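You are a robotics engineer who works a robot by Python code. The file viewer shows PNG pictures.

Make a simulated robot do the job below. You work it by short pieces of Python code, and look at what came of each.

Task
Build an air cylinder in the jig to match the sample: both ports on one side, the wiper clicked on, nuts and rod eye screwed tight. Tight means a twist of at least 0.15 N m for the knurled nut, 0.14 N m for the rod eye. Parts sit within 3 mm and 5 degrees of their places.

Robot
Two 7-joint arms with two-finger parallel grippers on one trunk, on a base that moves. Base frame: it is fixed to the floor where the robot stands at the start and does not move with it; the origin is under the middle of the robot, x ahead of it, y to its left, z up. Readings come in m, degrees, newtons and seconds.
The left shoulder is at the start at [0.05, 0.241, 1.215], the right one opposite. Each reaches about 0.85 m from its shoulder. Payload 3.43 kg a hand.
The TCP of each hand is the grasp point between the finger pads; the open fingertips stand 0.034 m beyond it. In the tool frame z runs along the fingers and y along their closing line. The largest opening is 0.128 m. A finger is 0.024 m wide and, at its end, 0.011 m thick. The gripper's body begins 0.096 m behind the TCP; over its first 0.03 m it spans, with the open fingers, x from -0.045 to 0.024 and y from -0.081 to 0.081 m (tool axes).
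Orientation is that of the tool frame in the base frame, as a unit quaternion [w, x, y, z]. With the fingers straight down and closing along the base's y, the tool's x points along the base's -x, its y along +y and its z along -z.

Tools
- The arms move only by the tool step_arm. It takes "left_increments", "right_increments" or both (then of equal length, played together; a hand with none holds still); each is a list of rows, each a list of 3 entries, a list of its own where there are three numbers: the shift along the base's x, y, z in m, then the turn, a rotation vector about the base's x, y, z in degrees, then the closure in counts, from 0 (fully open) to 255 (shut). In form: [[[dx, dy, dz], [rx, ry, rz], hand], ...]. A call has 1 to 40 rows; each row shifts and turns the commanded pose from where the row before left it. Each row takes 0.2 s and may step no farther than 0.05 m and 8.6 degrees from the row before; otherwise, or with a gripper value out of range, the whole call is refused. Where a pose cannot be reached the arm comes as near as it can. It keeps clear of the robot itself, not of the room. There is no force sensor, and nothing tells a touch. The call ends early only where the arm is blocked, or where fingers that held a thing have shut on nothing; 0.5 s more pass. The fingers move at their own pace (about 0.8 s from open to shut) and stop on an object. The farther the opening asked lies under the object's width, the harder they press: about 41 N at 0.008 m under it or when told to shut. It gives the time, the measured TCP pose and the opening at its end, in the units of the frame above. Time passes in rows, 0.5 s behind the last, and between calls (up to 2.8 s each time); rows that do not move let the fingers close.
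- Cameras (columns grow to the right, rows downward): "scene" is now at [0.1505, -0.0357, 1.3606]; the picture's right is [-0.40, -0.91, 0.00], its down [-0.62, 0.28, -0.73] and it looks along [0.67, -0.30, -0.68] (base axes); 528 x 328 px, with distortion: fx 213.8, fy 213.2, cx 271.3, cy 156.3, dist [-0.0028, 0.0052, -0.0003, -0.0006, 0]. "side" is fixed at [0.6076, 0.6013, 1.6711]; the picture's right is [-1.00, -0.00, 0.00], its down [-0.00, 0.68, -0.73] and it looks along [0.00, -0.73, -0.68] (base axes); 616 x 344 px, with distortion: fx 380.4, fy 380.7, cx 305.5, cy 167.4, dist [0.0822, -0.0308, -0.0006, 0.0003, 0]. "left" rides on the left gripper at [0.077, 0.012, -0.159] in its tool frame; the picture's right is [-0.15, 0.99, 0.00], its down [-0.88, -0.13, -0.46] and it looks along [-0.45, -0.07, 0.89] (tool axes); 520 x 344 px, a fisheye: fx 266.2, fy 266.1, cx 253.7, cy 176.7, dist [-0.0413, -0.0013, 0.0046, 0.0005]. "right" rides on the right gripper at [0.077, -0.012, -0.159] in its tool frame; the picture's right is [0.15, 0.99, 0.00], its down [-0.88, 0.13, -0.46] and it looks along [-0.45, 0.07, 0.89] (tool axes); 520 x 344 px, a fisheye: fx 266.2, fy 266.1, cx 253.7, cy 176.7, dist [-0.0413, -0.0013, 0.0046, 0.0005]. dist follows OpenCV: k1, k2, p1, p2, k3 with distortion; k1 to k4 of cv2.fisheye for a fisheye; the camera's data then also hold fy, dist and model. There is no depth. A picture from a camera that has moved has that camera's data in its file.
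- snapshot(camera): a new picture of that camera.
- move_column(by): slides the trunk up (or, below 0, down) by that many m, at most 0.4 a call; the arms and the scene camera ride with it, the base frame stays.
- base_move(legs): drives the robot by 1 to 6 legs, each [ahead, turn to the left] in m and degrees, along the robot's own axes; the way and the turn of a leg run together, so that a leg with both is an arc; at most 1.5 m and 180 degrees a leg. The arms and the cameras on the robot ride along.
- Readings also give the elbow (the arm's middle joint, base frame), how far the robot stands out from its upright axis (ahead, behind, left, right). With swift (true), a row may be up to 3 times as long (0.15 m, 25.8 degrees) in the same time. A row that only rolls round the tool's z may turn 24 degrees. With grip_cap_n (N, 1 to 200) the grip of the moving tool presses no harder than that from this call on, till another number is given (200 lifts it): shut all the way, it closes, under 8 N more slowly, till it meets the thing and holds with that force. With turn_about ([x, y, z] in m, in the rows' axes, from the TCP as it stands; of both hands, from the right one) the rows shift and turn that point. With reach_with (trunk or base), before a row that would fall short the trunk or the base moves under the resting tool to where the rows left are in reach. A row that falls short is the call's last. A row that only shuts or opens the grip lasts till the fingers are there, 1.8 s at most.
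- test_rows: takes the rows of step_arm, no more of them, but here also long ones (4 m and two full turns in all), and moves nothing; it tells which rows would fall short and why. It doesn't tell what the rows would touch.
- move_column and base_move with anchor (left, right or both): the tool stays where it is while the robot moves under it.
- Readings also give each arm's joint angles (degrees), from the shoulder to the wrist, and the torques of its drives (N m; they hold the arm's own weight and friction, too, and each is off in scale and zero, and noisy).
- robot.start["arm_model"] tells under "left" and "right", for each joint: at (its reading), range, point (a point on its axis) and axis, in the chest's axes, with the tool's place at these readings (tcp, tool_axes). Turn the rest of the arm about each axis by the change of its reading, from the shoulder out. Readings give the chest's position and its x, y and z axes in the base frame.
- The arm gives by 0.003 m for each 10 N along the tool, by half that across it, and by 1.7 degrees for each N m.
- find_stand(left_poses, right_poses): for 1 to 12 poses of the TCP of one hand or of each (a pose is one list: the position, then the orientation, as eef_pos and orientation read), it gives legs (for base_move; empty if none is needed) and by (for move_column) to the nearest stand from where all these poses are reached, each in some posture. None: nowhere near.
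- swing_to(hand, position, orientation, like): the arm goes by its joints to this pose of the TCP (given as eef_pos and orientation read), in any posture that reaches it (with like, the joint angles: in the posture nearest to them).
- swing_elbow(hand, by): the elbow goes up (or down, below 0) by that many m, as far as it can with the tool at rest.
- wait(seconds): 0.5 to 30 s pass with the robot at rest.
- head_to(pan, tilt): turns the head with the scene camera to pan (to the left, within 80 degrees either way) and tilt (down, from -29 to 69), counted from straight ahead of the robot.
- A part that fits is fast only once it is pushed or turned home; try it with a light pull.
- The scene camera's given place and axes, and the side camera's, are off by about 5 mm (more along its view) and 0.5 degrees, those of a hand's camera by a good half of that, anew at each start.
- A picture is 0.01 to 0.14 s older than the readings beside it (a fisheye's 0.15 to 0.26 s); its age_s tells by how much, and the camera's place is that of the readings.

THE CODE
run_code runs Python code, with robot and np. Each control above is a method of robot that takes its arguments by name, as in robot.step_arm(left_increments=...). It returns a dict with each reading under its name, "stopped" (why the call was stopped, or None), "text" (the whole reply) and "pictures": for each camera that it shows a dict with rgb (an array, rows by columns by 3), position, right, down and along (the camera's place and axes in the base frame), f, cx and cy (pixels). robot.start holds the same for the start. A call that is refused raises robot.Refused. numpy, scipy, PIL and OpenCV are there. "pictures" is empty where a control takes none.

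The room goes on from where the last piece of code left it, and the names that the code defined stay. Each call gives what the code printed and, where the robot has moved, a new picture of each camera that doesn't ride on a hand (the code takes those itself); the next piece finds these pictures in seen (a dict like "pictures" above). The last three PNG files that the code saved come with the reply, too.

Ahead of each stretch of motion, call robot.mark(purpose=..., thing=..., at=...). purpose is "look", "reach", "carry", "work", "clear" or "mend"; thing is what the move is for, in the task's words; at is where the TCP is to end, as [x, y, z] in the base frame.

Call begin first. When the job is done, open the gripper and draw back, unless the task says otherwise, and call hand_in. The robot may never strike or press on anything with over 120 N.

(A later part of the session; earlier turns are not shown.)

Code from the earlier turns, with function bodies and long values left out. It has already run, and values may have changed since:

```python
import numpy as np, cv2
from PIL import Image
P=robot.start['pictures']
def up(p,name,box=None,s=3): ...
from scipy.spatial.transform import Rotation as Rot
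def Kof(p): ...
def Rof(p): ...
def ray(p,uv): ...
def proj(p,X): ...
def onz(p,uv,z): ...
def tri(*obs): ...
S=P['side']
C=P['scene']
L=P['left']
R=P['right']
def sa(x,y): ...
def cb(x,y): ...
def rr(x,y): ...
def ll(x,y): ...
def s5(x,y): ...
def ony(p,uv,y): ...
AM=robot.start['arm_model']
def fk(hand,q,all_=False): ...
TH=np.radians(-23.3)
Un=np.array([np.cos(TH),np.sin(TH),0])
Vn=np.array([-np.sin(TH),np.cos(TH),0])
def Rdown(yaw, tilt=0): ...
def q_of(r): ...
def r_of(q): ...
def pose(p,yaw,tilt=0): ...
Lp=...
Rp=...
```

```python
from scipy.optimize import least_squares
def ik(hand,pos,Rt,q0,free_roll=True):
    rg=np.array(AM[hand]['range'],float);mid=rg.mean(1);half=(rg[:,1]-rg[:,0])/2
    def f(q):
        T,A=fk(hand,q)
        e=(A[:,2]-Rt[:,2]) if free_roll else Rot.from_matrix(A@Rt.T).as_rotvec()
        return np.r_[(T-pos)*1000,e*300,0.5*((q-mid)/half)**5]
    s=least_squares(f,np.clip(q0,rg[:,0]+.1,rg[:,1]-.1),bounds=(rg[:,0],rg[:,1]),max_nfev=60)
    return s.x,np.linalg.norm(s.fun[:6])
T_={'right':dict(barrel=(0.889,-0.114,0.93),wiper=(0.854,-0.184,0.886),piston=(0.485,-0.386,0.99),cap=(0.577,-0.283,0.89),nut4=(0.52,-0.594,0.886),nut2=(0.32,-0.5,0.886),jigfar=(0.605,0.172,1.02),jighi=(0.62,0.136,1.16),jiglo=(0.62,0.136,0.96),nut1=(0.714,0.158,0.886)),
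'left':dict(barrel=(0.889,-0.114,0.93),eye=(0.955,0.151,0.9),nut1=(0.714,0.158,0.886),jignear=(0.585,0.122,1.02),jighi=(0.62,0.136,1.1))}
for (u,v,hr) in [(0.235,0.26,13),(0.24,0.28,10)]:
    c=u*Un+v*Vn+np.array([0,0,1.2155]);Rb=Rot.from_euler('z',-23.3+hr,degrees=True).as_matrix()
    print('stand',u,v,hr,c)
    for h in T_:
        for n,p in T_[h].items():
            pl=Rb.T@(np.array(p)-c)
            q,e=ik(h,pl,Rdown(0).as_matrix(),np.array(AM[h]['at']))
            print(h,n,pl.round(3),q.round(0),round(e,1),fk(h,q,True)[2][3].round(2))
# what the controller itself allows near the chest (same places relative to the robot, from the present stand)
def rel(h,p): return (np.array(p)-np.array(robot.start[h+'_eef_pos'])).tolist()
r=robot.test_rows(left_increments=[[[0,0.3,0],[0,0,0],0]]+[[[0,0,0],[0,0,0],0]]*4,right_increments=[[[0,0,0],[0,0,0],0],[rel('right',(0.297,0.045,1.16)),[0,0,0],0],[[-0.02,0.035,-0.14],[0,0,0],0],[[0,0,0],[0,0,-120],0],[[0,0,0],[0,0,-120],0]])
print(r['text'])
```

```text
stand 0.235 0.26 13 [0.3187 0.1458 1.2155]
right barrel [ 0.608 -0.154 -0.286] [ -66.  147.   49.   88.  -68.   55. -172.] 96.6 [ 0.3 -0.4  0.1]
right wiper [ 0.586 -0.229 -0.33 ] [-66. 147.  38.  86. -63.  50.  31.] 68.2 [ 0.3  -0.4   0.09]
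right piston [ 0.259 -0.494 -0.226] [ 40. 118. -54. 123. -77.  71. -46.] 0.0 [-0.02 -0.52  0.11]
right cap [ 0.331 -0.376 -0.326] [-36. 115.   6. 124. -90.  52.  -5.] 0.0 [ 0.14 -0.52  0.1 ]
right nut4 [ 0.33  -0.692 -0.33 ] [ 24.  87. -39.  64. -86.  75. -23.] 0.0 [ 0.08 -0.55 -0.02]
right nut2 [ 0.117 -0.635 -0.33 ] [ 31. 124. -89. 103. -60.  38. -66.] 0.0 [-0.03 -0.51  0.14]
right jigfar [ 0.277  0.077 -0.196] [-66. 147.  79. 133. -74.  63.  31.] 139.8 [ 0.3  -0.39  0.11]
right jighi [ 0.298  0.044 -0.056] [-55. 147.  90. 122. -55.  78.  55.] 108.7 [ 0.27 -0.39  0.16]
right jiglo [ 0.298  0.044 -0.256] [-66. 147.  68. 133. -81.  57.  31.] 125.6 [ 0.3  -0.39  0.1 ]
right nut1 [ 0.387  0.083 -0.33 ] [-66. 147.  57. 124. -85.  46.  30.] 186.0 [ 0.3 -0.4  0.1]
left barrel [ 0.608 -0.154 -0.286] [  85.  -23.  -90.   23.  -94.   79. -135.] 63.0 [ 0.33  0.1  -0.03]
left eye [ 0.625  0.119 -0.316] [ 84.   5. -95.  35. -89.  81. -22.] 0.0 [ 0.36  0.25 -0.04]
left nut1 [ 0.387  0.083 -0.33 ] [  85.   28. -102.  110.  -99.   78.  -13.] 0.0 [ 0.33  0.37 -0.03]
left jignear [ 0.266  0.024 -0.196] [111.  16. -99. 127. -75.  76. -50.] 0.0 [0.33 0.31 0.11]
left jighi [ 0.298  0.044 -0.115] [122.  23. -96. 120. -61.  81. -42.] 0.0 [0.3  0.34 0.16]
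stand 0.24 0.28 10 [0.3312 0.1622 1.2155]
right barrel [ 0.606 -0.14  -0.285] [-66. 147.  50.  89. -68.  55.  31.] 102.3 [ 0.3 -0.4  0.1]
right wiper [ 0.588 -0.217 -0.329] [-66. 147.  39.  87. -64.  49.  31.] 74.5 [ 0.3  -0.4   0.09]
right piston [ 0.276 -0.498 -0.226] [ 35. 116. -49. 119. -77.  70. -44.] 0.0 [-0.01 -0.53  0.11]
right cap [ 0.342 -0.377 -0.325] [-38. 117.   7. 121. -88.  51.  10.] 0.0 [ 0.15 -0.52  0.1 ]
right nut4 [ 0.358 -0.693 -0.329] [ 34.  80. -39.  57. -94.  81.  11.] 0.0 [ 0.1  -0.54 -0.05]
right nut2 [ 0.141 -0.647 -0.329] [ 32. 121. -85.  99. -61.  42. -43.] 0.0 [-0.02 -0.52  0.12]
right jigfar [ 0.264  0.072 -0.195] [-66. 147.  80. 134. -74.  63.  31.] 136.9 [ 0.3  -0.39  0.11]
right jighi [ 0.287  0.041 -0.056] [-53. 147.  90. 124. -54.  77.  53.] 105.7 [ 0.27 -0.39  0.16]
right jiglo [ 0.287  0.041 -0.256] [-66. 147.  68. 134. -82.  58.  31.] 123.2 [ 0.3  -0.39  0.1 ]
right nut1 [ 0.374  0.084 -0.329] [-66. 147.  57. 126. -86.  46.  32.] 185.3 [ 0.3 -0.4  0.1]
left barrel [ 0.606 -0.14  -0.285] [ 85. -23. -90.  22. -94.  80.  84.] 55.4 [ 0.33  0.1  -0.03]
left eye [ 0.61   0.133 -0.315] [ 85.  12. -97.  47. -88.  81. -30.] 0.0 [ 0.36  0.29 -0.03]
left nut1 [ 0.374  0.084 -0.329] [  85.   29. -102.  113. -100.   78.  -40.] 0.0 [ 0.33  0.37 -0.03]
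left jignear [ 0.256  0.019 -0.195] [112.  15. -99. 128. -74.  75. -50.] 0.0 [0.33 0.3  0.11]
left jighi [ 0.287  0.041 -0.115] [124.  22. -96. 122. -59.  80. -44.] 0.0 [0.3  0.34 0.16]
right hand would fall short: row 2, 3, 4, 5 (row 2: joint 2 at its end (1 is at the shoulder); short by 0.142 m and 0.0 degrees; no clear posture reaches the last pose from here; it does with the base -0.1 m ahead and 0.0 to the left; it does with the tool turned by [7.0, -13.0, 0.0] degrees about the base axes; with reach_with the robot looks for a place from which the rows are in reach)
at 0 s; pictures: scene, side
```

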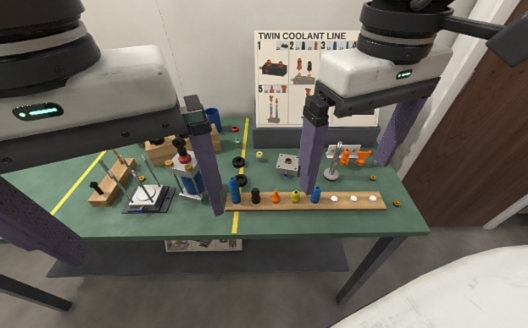

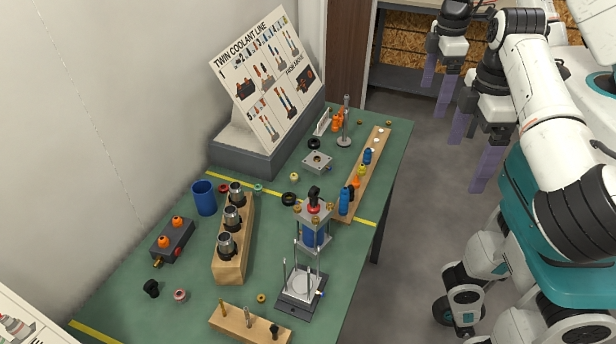

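```python
QN=np.array([100,30,-95,100,-80,80,0.])
for (u,v,hr) in [(0.225,0.27,16),(0.235,0.26,13)]:
    c=u*Un+v*Vn+np.array([0,0,1.2155]);Rb=Rot.from_euler('z',-23.3+hr,degrees=True).as_matrix()
    print('stand',u,v,hr,c)
    for h in T_:
        for n,p in T_[h].items():
            pl=Rb.T@(np.array(p)-c)
            q,e=ik(h,pl,Rdown(0).as_matrix(),QN,False)
            print(h,n,pl.round(3),q.round(0),round(e,1),fk(h,q,True)[2][3].round(2))
Z=[[0,0,0],[0,0,0],0]
for tgt in [(0.277,-0.08,1.02),(0.266,-0.024,1.02),(0.3,-0.044,1.16),(0.3,-0.044,0.96),(0.28,0.0,1.02),(0.29,-0.05,1.02)]:
  for sg in (1,-1):
    rows=[Z,[rel('left',tgt),[0,0,0],0]]+[[[0,0,0],[0,0,sg*30],0]]*8
    r=robot.test_rows(left_increments=rows,right_increments=[[[0,-0.25,0],[0,0,0],0]]+[Z]*9)
    print(tgt,sg,r['text'][:200])
```

```text
stand 0.225 0.27 16 [0.3134 0.159  1.2155]
right barrel [ 0.606 -0.198 -0.286] [  91.   22. -104.   55.  -81.   80. -148.] 0.0 [ 0.34 -0.34  0.  ]
right wiper [ 0.58  -0.272 -0.33 ] [  86.   34. -101.   64.  -87.   76. -150.] 0.0 [ 0.32 -0.4  -0.02]
right piston [ 0.239 -0.519 -0.226] [  93.  114.  -90.  121.  -90.   93. -172.] 5.5 [-0.06 -0.53 -0.01]
right cap [ 0.318 -0.405 -0.326] [  12.   90.  -31.  123. -100.   74. -146.] 0.0 [ 0.07 -0.55 -0.01]
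right nut4 [ 0.301 -0.721 -0.33 ] [   2.  105.  -42.   91.  -90.   49. -172.] 100.7 [ 0.06 -0.54  0.07]
right nut2 [ 0.09  -0.653 -0.33 ] [ -37.  131.  -74.  100. -133.  -34. -120.] 0.0 [ 0.17 -0.49  0.15]
right jigfar [ 0.288  0.05  -0.196] [109.   3. -98. 111. -74.  77. -75.] 0.0 [ 0.34 -0.24  0.1 ]
right jighi [ 0.307  0.016 -0.056] [122.  12. -87. 104. -57.  91. -86.] 0.0 [ 0.31 -0.28  0.16]
right jiglo [ 0.307  0.016 -0.256] [  98.   10. -101.  114.  -86.   78.  -77.] 0.0 [ 0.36 -0.27  0.04]
right nut1 [ 0.397  0.05  -0.33 ] [ 82.   4. -98.  89. -98.  82. -94.] 0.0 [ 0.36 -0.24 -0.05]
left barrel [ 0.606 -0.198 -0.286] [  84.  -23.  -90.   28.  -95.   76. -129.] 86.3 [ 0.33  0.1  -0.03]
left eye [ 0.637  0.074 -0.316] [  83.  -12. -108.    8.  -74.   81. -160.] 3.7 [ 0.35  0.16 -0.04]
left nut1 [ 0.397  0.05  -0.33 ] [  85.   22. -102.  104.  -98.   78.  -97.] 0.0 [ 0.34  0.34 -0.03]
left jignear [ 0.274 -0.002 -0.196] [111.  11. -99. 121. -74.  76. -74.] 0.0 [0.34 0.28 0.11]
left jighi [ 0.307  0.016 -0.115] [111.  18. -86. 115. -68.  91. -82.] 0.0 [0.33 0.32 0.11]
stand 0.235 0.26 13 [0.3187 0.1458 1.2155]
right barrel [ 0.608 -0.154 -0.286] [  90.   16. -101.   52.  -83.   81. -145.] 0.0 [ 0.35 -0.31 -0.  ]
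right wiper [ 0.586 -0.229 -0.33 ] [  88.   28. -106.   62.  -83.   74. -147.] 0.0 [ 0.33 -0.37 -0.01]
right piston [ 0.259 -0.494 -0.226] [  72.  111.  -75.  123.  -86.   85. -168.] 0.0 [-0.04 -0.54  0.03]
right cap [ 0.331 -0.376 -0.326] [  67.   85.  -84.  123. -102.   77. -140.] 0.0 [ 0.1  -0.55 -0.02]
right nut4 [ 0.33  -0.692 -0.33 ] [  -4.  102.  -29.   90.  -90.   55. -172.] 86.7 [ 0.07 -0.55  0.05]
right nut2 [ 0.117 -0.635 -0.33 ] [  -5.  128.  -76.  118.  -90.    6. -172.] 63.3 [ 0.07 -0.5   0.17]
right jigfar [ 0.277  0.077 -0.196] [110.  -2. -97. 107. -73.  77. -74.] 0.0 [ 0.34 -0.21  0.1 ]
right jighi [ 0.298  0.044 -0.056] [127.   6. -91. 101. -53.  87. -87.] 0.0 [ 0.3  -0.26  0.19]
right jiglo [ 0.298  0.044 -0.256] [  97.    4. -100.  111.  -86.   79.  -74.] 0.0 [ 0.36 -0.25  0.04]
right nut1 [ 0.387  0.083 -0.33 ] [ 82.  -2. -98.  85. -98.  82. -92.] 0.0 [ 0.36 -0.21 -0.05]
left barrel [ 0.608 -0.154 -0.286] [  85.  -23.  -90.   23.  -94.   79. -134.] 63.0 [ 0.33  0.1  -0.03]
left eye [ 0.625  0.119 -0.316] [  85.    5.  -98.   35.  -86.   81. -150.] 0.0 [ 0.36  0.25 -0.03]
left nut1 [ 0.387  0.083 -0.33 ] [  85.   28. -102.  110.  -99.   78.  -97.] 0.0 [ 0.33  0.37 -0.03]
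left jignear [ 0.266  0.024 -0.196] [105.  17. -93. 127. -78.  82. -71.] 0.0 [0.34 0.31 0.08]
left jighi [ 0.298  0.044 -0.115] [109.  23. -84. 120. -68.  93. -81.] 0.0 [0.33 0.34 0.1 ]
(0.277, -0.08, 1.02) 1 every row is in reach
(0.277, -0.08, 1.02) -1 left hand would fall short: row 6, 7, 8, 9, 10 (row 6: joint 7 at its end (1 is at the shoulder); short by 0.0 m and 18.0 degrees; another posture of the arm reaches the last pose; with reach_with the
(0.266, -0.024, 1.02) 1 every row is in reach
(0.266, -0.024, 1.02) -1 left hand would fall short: row 6, 7, 8, 9, 10 (row 6: joint 7 at its end (1 is at the shoulder); short by 0.0 m and 16.0 degrees; another posture of the arm reaches the last pose; with reach_with the
(0.3, -0.044, 1.16) 1 every row is in reach
(0.3, -0.044, 1.16) -1 left hand would fall short: row 6, 7, 8, 9, 10 (row 6: joint 6, 7 at its end (1 is at the shoulder); short by 0.001 m and 21.0 degrees; another posture of the arm reaches the last pose; with reach_wit
(0.3, -0.044, 0.96) 1 every row is in reach
(0.3, -0.044, 0.96) -1 left hand would fall short: row 6, 7, 8, 9, 10 (row 6: joint 7 at its end (1 is at the shoulder); short by 0.0 m and 22.0 degrees; another posture of the arm reaches the last pose; with reach_with the
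(0.28, 0.0, 1.02) 1 every row is in reach
(0.28, 0.0, 1.02) -1 left hand would fall short: row 6, 7, 8, 9, 10 (row 6: joint 7 at its end (1 is at the shoulder); short by 0.001 m and 19.0 degrees; another posture of the arm reaches the last pose; with reach_with t
(0.29, -0.05, 1.02) 1 every row is in reach
(0.29, -0.05, 1.02) -1 left hand would fall short: row 6, 7, 8, 9, 10 (row 6: joint 7 at its end (1 is at the shoulder); short by 0.001 m and 20.0 degrees; another posture of the arm reaches the last pose; with reach_with t
at 0 s; pictures: scene, side
```

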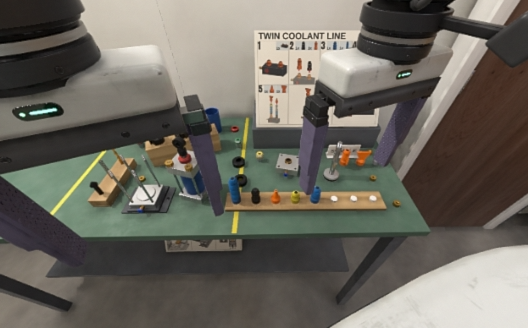

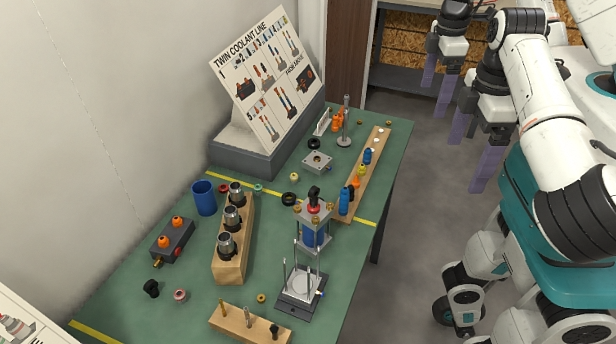

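```python
def simlegs(legs,x=0,y=0,h=0):
    for d,a in legs:
        a=np.radians(a)
        if abs(a)<1e-9: x+=d*np.cos(h);y+=d*np.sin(h)
        else: r=d/a;x+=r*(np.sin(h+a)-np.sin(h));y+=-r*(np.cos(h+a)-np.cos(h));h+=a
    return np.array([x,y,np.degrees(h)])
mk=lambda p:[[0.06,float(p[0])],[float(p[1]),0.0],[0.06,float(-p[0]-10.3)]]
s=least_squares(lambda p:simlegs(mk(p))[:2]-[0.3187,0.1458],[28,0.25]);legs=mk(s.x);print(legs)
q,e=ik('right',np.array([0.42,-0.19,1.16-1.2155]),Rdown(-13).as_matrix(),QN,False);print(q,e)
def show(r):
    global last; last=r
    print('t',r['t'],'stopped:',r['stopped'])
    for h in('left','right'):
        e=(r_of(r[h+'_orientation'])*Rot.from_quat([0,1,0,0]).inv()).as_euler('ZYX',degrees=True)
        print(' ',h,r[h+'_eef_pos'],e.round(2),'w',r[h+'_gripper_width'],'q',r[h+'_joint angles'],'tau',r[h+'_joint torques'])
    print('  base',r['robot x, y, heading'],'chest',r['chest position'])
robot.mark(purpose='reach',thing='barrel',at=[0.42,-0.19,1.16])
r=robot.swing_to(hand='right',position=[0.42,-0.19,1.16],orientation=[float(v) for v in q_of(Rdown(-13))],like=[float(v) for v in q]);show(r)
print(r['text'])
```

```text
[[0.06, 30.489194624820698], [0.2363401952231064, 0.0], [0.06, -40.789194624820695]]
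[ 128.8839   41.4335 -106.8108  102.0145  -60.1524   94.0602 -109.6693] 0.003434203257949708
Traceback (most recent call last):
  File "code8", line 19, in <module>
    r=robot.swing_to(hand='right',position=[0.42,-0.19,1.16],orientation=[float(v) for v in q_of(Rdown(-13))],like=[float(v) for v in q]);show(r)
Refused: it found no way there; nothing moved
at 0 s; pictures: scene, side
```

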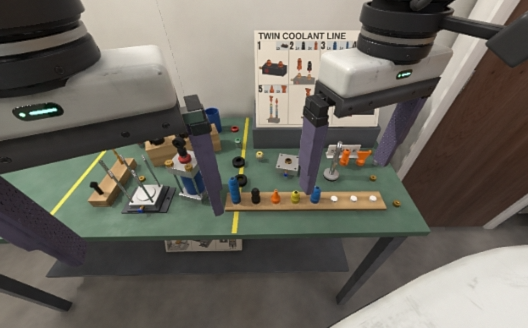

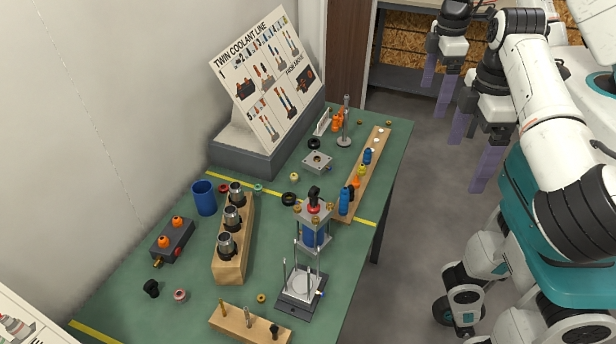

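```python
q0=np.array(AM['right']['at'])
def swingdev(h,q0,q1,pr=False):
    Ts=np.array([fk(h,q0+(q1-q0)*s)[0] for s in np.linspace(0,1,21)])
    d=Ts[-1]-Ts[0];t=np.clip((Ts-Ts[0])@d/(d@d),0,1)
    if pr: print(Ts[::2])
    return np.linalg.norm(Ts-Ts[0]-t[:,None]*d,axis=1).max(), min(Ts[0,2],Ts[-1,2])-Ts[:,2].min(), Ts[:,1].max()
print(swingdev('right',q0,q,True))
def ik1(hand,pos,Rt,q0,j1):
    rg=np.array(AM[hand]['range'],float)
    def f(q):
        T,A=fk(hand,q)
        return np.r_[(T-pos)*1000,Rot.from_matrix(A@Rt.T).as_rotvec()*300,0.02*(q[0]-j1)]
    s=least_squares(f,np.clip(q0,rg[:,0]+.1,rg[:,1]-.1),bounds=(rg[:,0],rg[:,1]),max_nfev=60)
    return s.x,np.linalg.norm(s.fun[:6])
for p in [(0.42,-0.19,1.16),(0.42,-0.25,1.12),(0.42,-0.3,1.12),(0.36,-0.36,1.12)]:
    for j1 in (70,85,100,115):
        q,e=ik1('right',np.array(p)-[0,0,1.2155],Rdown(-13).as_matrix(),np.r_[QN[:6],-110],j1)
        print(p,q.round(0),round(e,2),np.round(swingdev('right',q0,q),3))
```

```text
[[ 0.298  -0.2241 -0.0505]
 [ 0.3125 -0.273  -0.0313]
 [ 0.3194 -0.3084 -0.0269]
 [ 0.3274 -0.3243 -0.0346]
 [ 0.3405 -0.3189 -0.0474]
 [ 0.357  -0.2947 -0.0586]
 [ 0.3726 -0.2586 -0.0652]
 [ 0.3844 -0.2203 -0.0682]
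 [ 0.3935 -0.1906 -0.0695]
 [ 0.4042 -0.1786 -0.0677]
 [ 0.42   -0.19   -0.0555]]
(np.float64(0.10640824864272516), np.float64(0.014016780256947477), np.float64(-0.17864414257024253))
(0.42, -0.19, 1.16) [ 100.   41.  -69.  102.  -76.  115. -101.] 0.0 [ 0.127  0.026 -0.19 ]
(0.42, -0.19, 1.16) [ 100.   41.  -69.  102.  -76.  115. -101.] 0.0 [ 0.127  0.026 -0.19 ]
(0.42, -0.19, 1.16) [ 100.   41.  -70.  102.  -75.  115. -101.] 0.0 [ 0.127  0.026 -0.19 ]
(0.42, -0.19, 1.16) [ 115.   43.  -89.  102.  -68.  104. -105.] 0.0 [ 0.117  0.019 -0.19 ]
(0.42, -0.25, 1.12) [  91.   51.  -64.  107.  -81.  115. -109.] 0.0 [ 0.128  0.014 -0.224]
(0.42, -0.25, 1.12) [  91.   51.  -64.  107.  -81.  115. -109.] 0.02 [ 0.128  0.014 -0.224]
(0.42, -0.25, 1.12) [ 100.   53.  -76.  107.  -77.  109. -110.] 0.0 [ 0.123  0.013 -0.224]
(0.42, -0.25, 1.12) [ 115.   53.  -95.  107.  -71.  100. -113.] 0.0 [ 0.115  0.011 -0.224]
(0.42, -0.3, 1.12) [  91.   58.  -65.  106.  -82.  115. -117.] 0.0 [ 0.116  0.012 -0.224]
(0.42, -0.3, 1.12) [  91.   58.  -65.  106.  -82.  115. -117.] 0.0 [ 0.116  0.012 -0.224]
(0.42, -0.3, 1.12) [ 100.   60.  -76.  106.  -79.  110. -118.] 0.0 [ 0.112  0.013 -0.224]
(0.42, -0.3, 1.12) [ 115.   60.  -95.  106.  -73.  102. -120.] 0.0 [ 0.106  0.014 -0.224]
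(0.36, -0.36, 1.12) [  90.   74.  -62.  115.  -77.  115. -123.] 0.01 [ 0.072  0.004 -0.224]
(0.36, -0.36, 1.12) [  90.   74.  -62.  115.  -77.  115. -123.] 0.0 [ 0.072  0.004 -0.224]
(0.36, -0.36, 1.12) [ 100.   75.  -74.  115.  -76.  112. -124.] 0.0 [ 0.073  0.006 -0.224]
(0.36, -0.36, 1.12) [ 115.   76.  -91.  115.  -74.  108. -125.] 0.0 [ 0.073  0.009 -0.224]
at 0 s; pictures: none, as the robot has not moved
```

```python
done=False
for p in [(0.42,-0.2,1.14),(0.42,-0.25,1.14),(0.42,-0.3,1.14),(0.36,-0.36,1.14)]:
    for j1 in (115,105):
        q,e=ik1('right',np.array(p)-[0,0,1.2155],Rdown(-13).as_matrix(),np.r_[QN[:6],-110],j1)
        robot.mark(purpose='reach',thing='barrel',at=list(p))
        try:
            r=robot.swing_to(hand='right',position=list(p),orientation=[float(v) for v in q_of(Rdown(-13))],like=[float(v) for v in q]);show(r);done=True;break
        except robot.Refused as ex: print(p,j1,ex)
    if done: break
```

```text
t 4.5 stopped: None
  left [0.3019, 0.0385, 1.1852] [-0.   -0.11  0.11] w 0.1278 q [117.2, 20.5, -77.3, 109.7, -58.0, 100.8, -84.8] tau [16.68, 1.01, 4.25, -2.69, -0.07, -0.09, 0.02]
  right [0.419, -0.2005, 1.1391] [-13.09   0.34  -0.04] w 0.1283 q [112.7, 45.1, -89.0, 104.2, -69.8, 102.5, -105.4] tau [7.97, -1.29, 3.82, -1.39, -0.09, 0.19, 0.03]
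  base [0.0047, 0.0008, -0.1] chest [-0.0005, -0.0005, 1.2152]
at 4 s; pictures: scene, side
```

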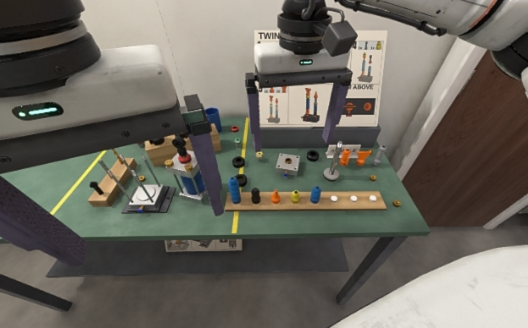

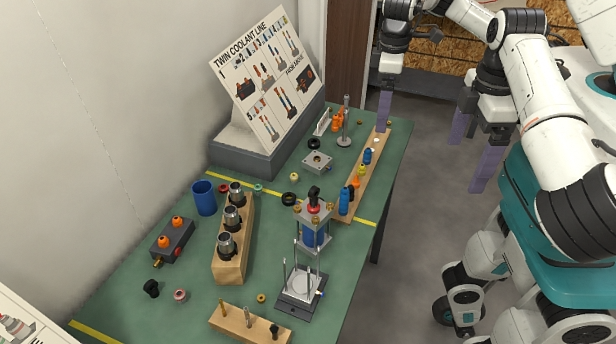

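```python
PICS={}
def keep(name,p,r,cam):
    p=dict(p);p['cam']=cam
    for h in('left','right'):
        p[h+'_pos']=np.array(r[h+'_eef_pos']);p[h+'_R']=r_of(r[h+'_orientation']).as_matrix();p[h+'_w']=r[h+'_gripper_width']
    PICS[name]=p;return p
def snap(cam,name):
    r=robot.snapshot(camera=cam)
    return keep(name,r['pictures'][cam],r if 'left_eef_pos' in r else last,cam)
for k in P: keep('s_'+k,P[k],robot.start,k)
r=robot.snapshot(camera='right');print(r['text'],r.keys())
p=snap('right','r1');c=snap('scene','c1')
up(p,'a.png',(60,40,420,260),4);up(c,'b.png',(230,120,430,230),7)
```

```text
taken dict_keys(['stopped', 'text', 'taken', 'pictures'])
at 4 s; pictures: a.png, b.png
```

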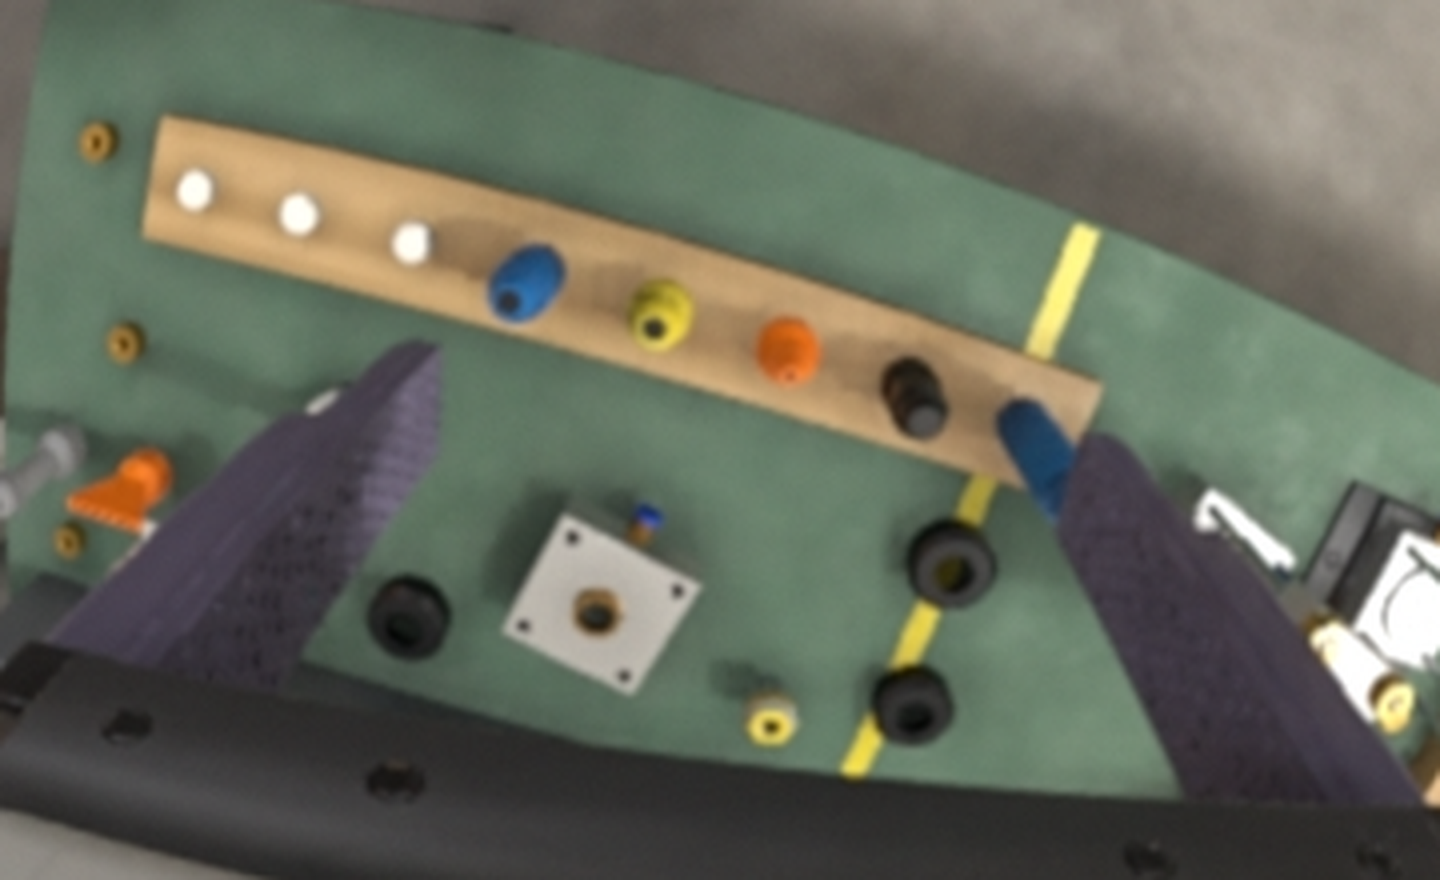

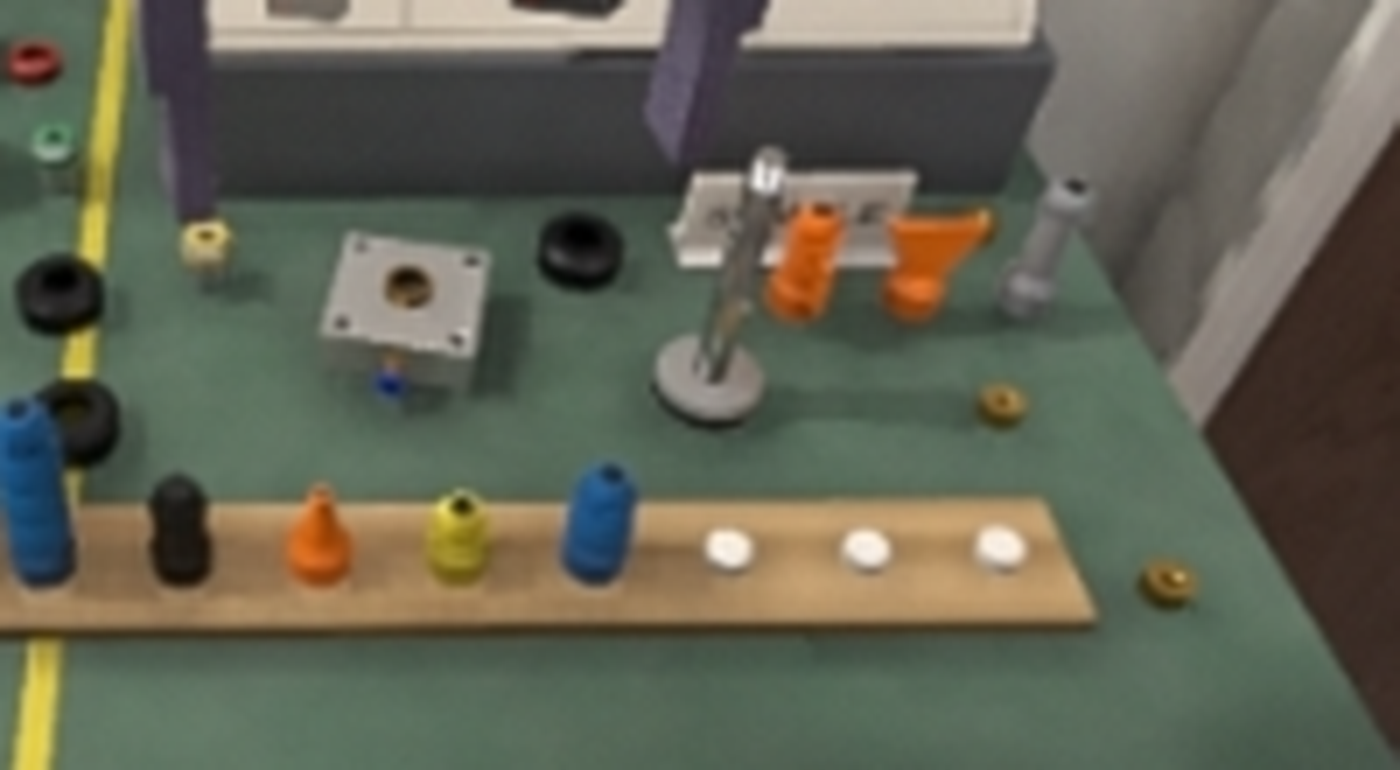

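```python
robot.mark(purpose='reach',thing='barrel',at=[0.695,-0.126,1.14])
r=robot.base_move(legs=legs);show(r);print(r['text'])
l=snap('left','l2');p=snap('right','r2');c=snap('scene','c2');snap('side','s2')
up(l,'a.png',None,3);up(p,'b.png',None,3);up(c,'c.png',None,3)
```

```text
t 9.9 stopped: None
  left [0.6249, 0.1306, 1.1845] [-10.44  -0.01  -0.11] w 0.1278 q [117.1, 20.5, -77.2, 109.7, -58.0, 100.8, -84.7] tau [15.67, 1.1, 3.69, -2.96, -0.06, -0.06, 0.01]
  right [0.6978, -0.1253, 1.1401] [-23.54   0.25   0.07] w 0.1283 q [112.6, 45.1, -88.8, 104.1, -69.8, 102.7, -105.5] tau [7.9, -1.59, 3.92, -1.19, 0.01, 0.08, -0.05]
  base [0.3196, 0.1477, -10.4] chest [0.3195, 0.1473, 1.2141]
t: 9.9
left_eef_pos: [0.6249, 0.1306, 1.1845]
left_orientation: [0.0, 0.091, 0.996, -0.001]
left_gripper_width: 0.1278
left_joint angles: [117.1, 20.5, -77.2, 109.7, -58.0, 100.8, -84.7]
left_joint torques: [15.67, 1.1, 3.69, -2.96, -0.06, -0.06, 0.01]
left_elbow: [0.6872, 0.4137, 1.3549]
right_eef_pos: [0.6978, -0.1253, 1.1401]
right_orientation: [-0.002, 0.204, 0.979, 0.001]
right_gripper_width: 0.1283
right_joint angles: [112.6, 45.1, -88.8, 104.1, -69.8, 102.7, -105.5]
right_joint torques: [7.9, -1.59, 3.92, -1.19, 0.01, 0.08, -0.05]
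right_elbow: [0.4975, -0.3415, 1.3054]
trunk travel left (down, up): [-0.386, 0.015]
robot x, y, heading: [0.3196, 0.1477, -10.4]
stands out: [0.468, 0.28, 0.39, 0.508]
chest position: [0.3195, 0.1473, 1.2141]
chest axes: [[0.9836, -0.1803, -0.0001], [0.1803, 0.9836, 0.0002], [0.0, -0.0002, 1.0]]
head pan, tilt: [-23.9, 43.1]
at 10 s; pictures: scene, side, a.png, b.png, c.png
```

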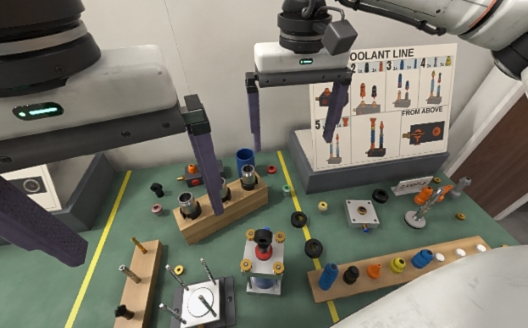

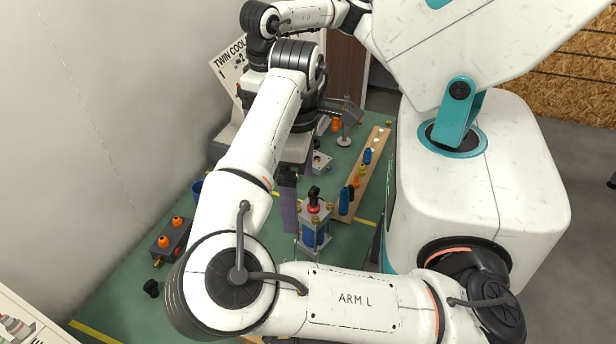

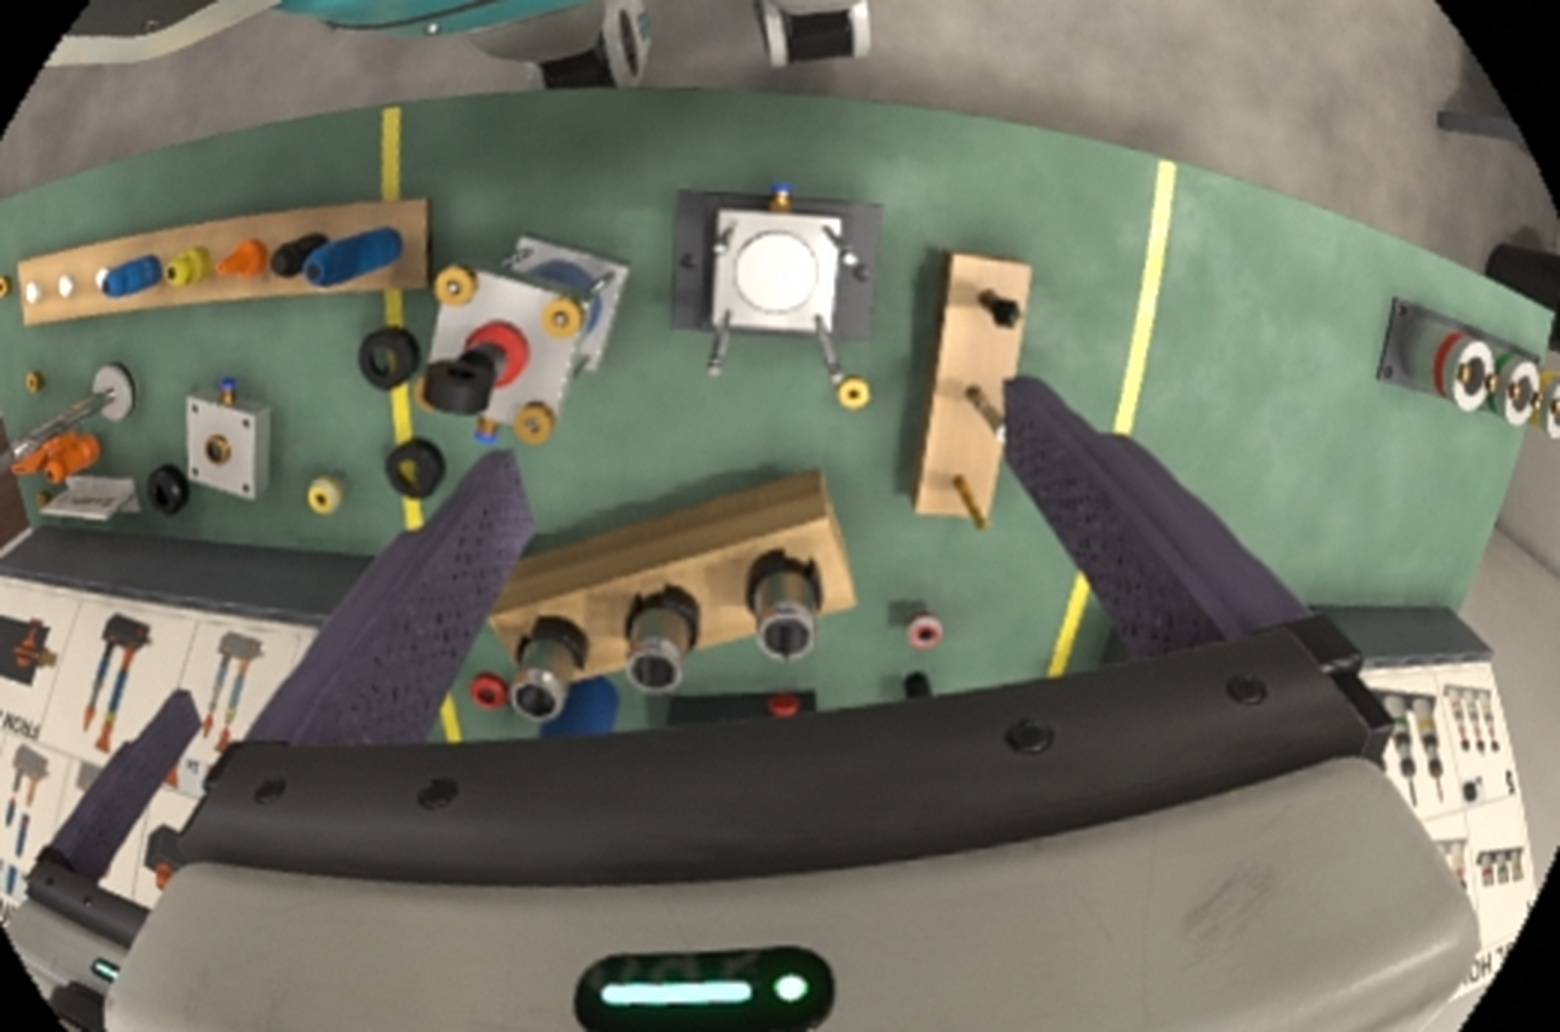

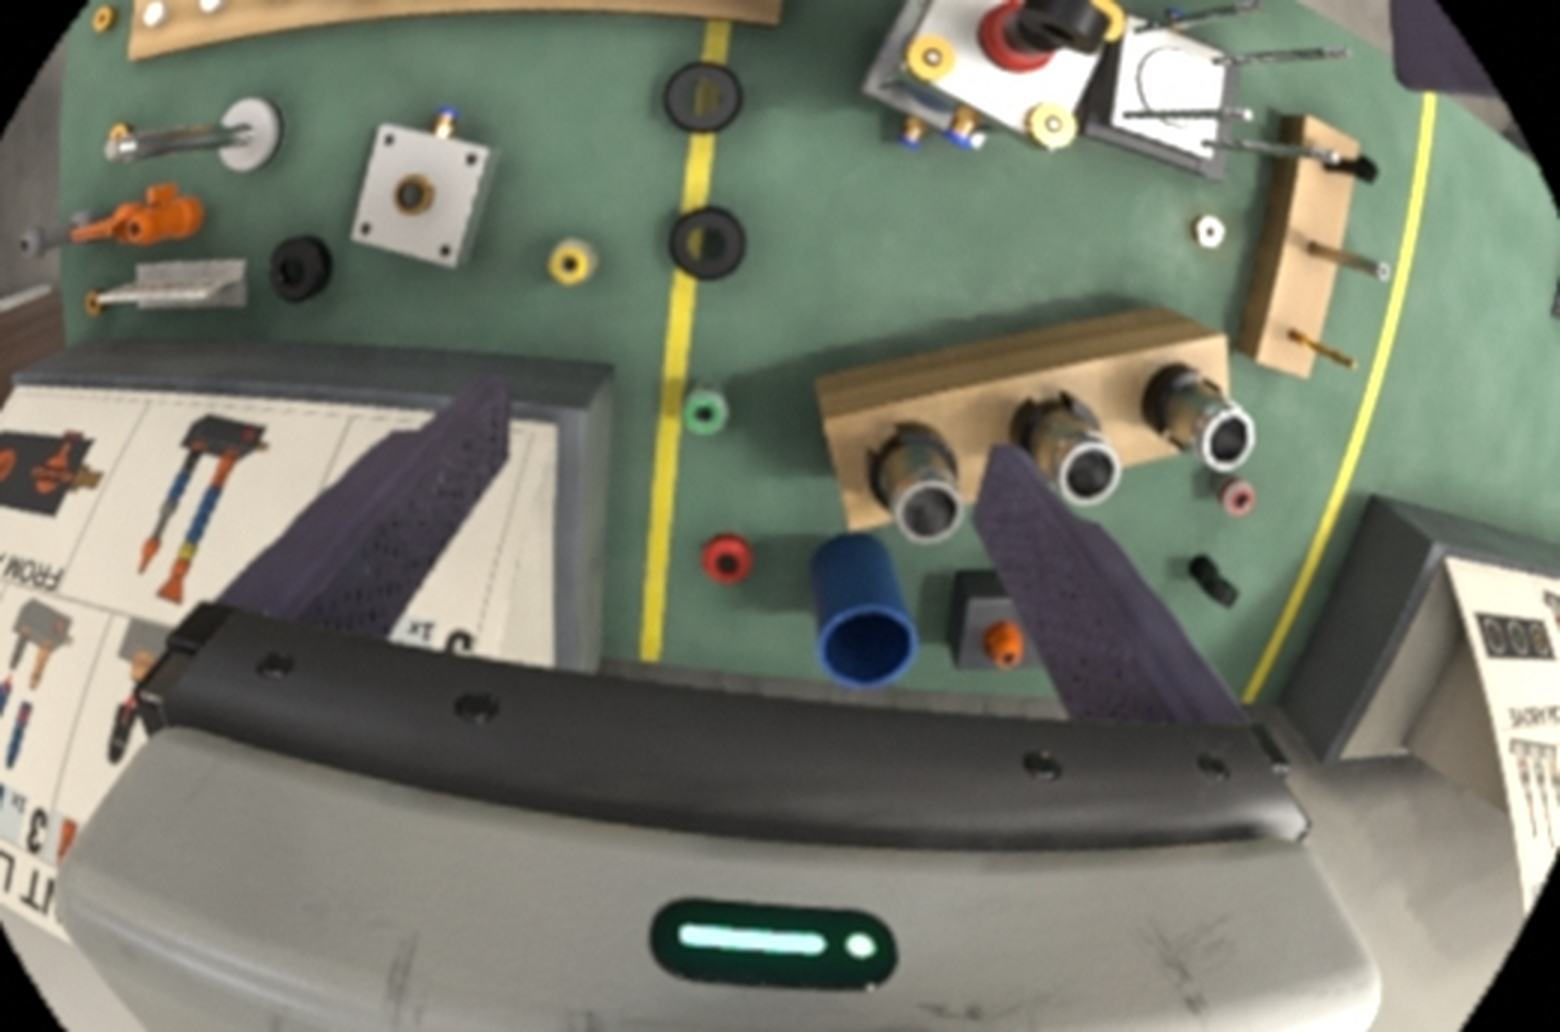

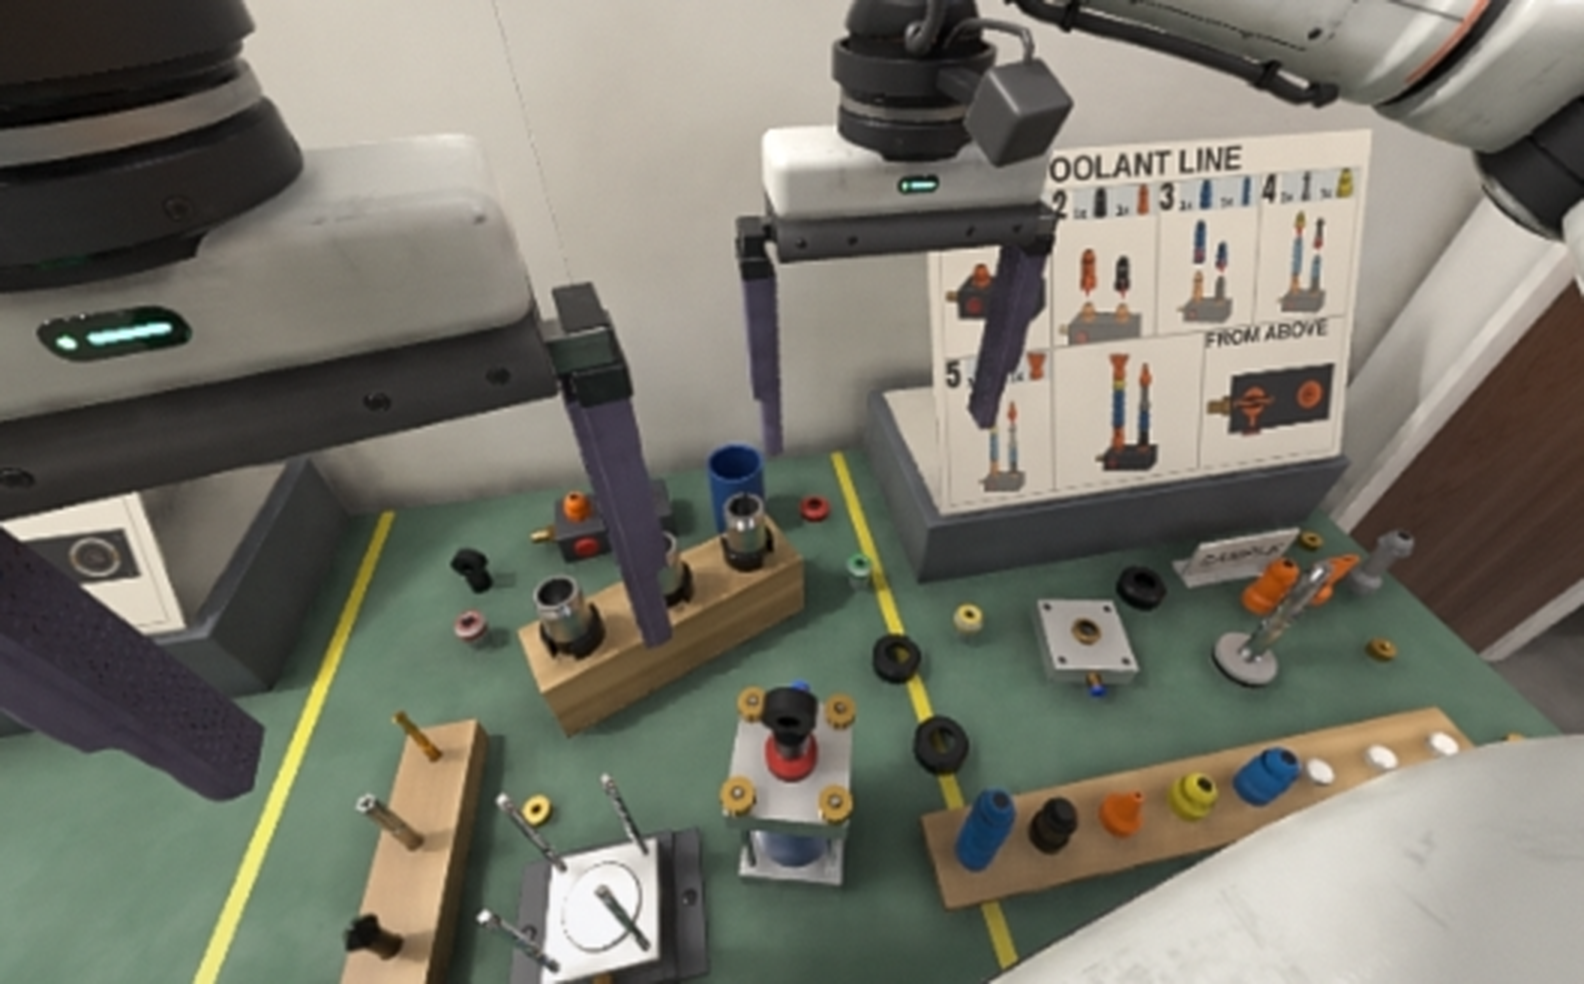

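```python
from scipy import ndimage as ndi
from PIL import ImageDraw
def blob(name,uv,sign=-1,sig=1.2,rad=1.5):
    im=PICS[name]['rgb'].astype(float).mean(2)
    lg=-sign*ndi.gaussian_laplace(im,sig)
    g=np.mgrid[-rad:rad+.01:0.05,-rad:rad+.01:0.05]
    v=ndi.map_coordinates(lg,[uv[1]+g[0],uv[0]+g[1]],order=3)
    i=np.unravel_index(v.argmax(),v.shape)
    return np.array([uv[0]+g[1][i],uv[1]+g[0][i]])
VIEW={'s_side':(60,80,4),'s_scene':(40,90,4),'s_left':(0,0,3),'s_right':(0,0,3),'r1':(60,40,4),'c1':(230,120,7),'l2':(0,0,3),'r2':(0,0,3),'c2':(0,0,3)}
def px(n,x,y):
    a,b,s=VIEW[n];return np.array([a+(x+.5)/s-.5,b+(y+.5)/s-.5])
OBS={}
def add(pt,sign,sig,**kw):
    for n,xy in kw.items():
        uv=px(n,*xy)
        if sign: uv=blob(n,uv,sign,sig)
        OBS[(pt,n)]=uv
add('h1',-1,1.1,r1=(572,537),r2=(388,139),l2=(195,409),c1=(456,340),c2=(1126,661),s_side=(1076,313),s_right=(604,630))
add('h2',-1,1.1,r1=(678,590),r2=(471,159),l2=(246,420),c1=(342,322),c2=(1061,660),s_side=(1037,352),s_right=(663,676))
add('h3',-1,1.1,r1=(624,676),r2=(445,250),l2=(245,488),c1=(360,245),c2=(1047,607),s_side=(980,324))
add('h4',-1,1.1,r1=(523,625),r2=(365,229),l2=(194,472),c1=(470,260),c2=(1106,610),s_side=(1019,287))
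add('yel',-1,1.5,r1=(771,725),r2=(569,264),l2=(320,496),c1=(207,235),c2=(968,615),s_side=(936,379))
add('grn',-1,1.5,r2=(703,413),c1=(55,136),c2=(858,565),s_side=(792,425))
add('pnk',-1,1.5,r2=(1241,498),l2=(925,634),c2=(468,623),s_side=(479,851))
add('w1',1,2.5,r1=(195,190),s_right=(392,347),s_left=(184,485),l2=(33,292),c1=(1000,546),c2=(1443,744),s_side=(1284,202),r2=(153,13))
add('w2',1,2.5,r1=(298,214),l2=(66,285),c1=(866,548),c2=(1382,757),s_side=(1266,240))
add('w3',1,2.5,r1=(411,242),s_right=(538,427),s_left=(288,514),c1=(729,548),c2=(1320,770))
add('n1',-1,1.1,r2=(1210,231),l2=(853,393),c2=(537,809),s_side=(804,871),s_scene=(406,351))
add('n2',-1,1.1,r1=(94,142),s_right=(322,286),s_left=(136,453),c1=(1168,578),s_side=(1314,169),r2=(101,18))
add('n3',-1,1.1,r1=(122,343),s_right=(318,429),c1=(1003,400),c2=(1382,648),s_side=(1198,165),l2=(33,381))
add('n4',-1,1.1,r1=(66,540),s_right=(252,540),c2=(1311,538),s_side=(1082,116))
add('ynoz',-1,1.5,r1=(654,328),s_right=(690,529),l2=(173,269),c1=(461,504),c2=(1202,787),s_side=(1209,342))
add('bnoz',-1,1.5,r1=(508,301),s_right=(602,502),c1=(611,474),c2=(1286,759),s_side=(1234,276))
add('wip',-1,2,r2=(727,563),l2=(487,692),c2=(815,505),c1=(35,55),s_side=(655,430))
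add('sn1',1,1.0,l2=(453,287),r2=(932,57),c2=(834,803))
add('sn2',1,1.0,l2=(562,318),c2=(737,795))
add('sn3',1,1.0,l2=(532,425),r2=(1053,124),c2=(752,701))
def montage(keys,name,r=9,s=6,cols=12,extra=None):
    n=len(keys);W=(2*r+1)*s;M=Image.new('RGB',(cols*W,((n-1)//cols+1)*W));d=ImageDraw.Draw(M)
    for i,k in enumerate(keys):
        uv=OBS[k];c=np.round(uv).astype(int)
        im=Image.fromarray(PICS[k[1]]['rgb']).crop((c[0]-r,c[1]-r,c[0]+r+1,c[1]+r+1)).resize((W,W),Image.BICUBIC)
        ox,oy=(i%cols)*W,(i//cols)*W;M.paste(im,(ox,oy))
        x,y=(uv-c+r+.5)*s+[ox,oy];d.ellipse([x-1.5,y-1.5,x+1.5,y+1.5],fill=(255,0,255));d.text((ox+2,oy),k[0]+' '+k[1],fill=(0,255,255))
    M.save(name)
montage(list(OBS),'a.png')
```

```text
at 10 s; pictures: a.png
```

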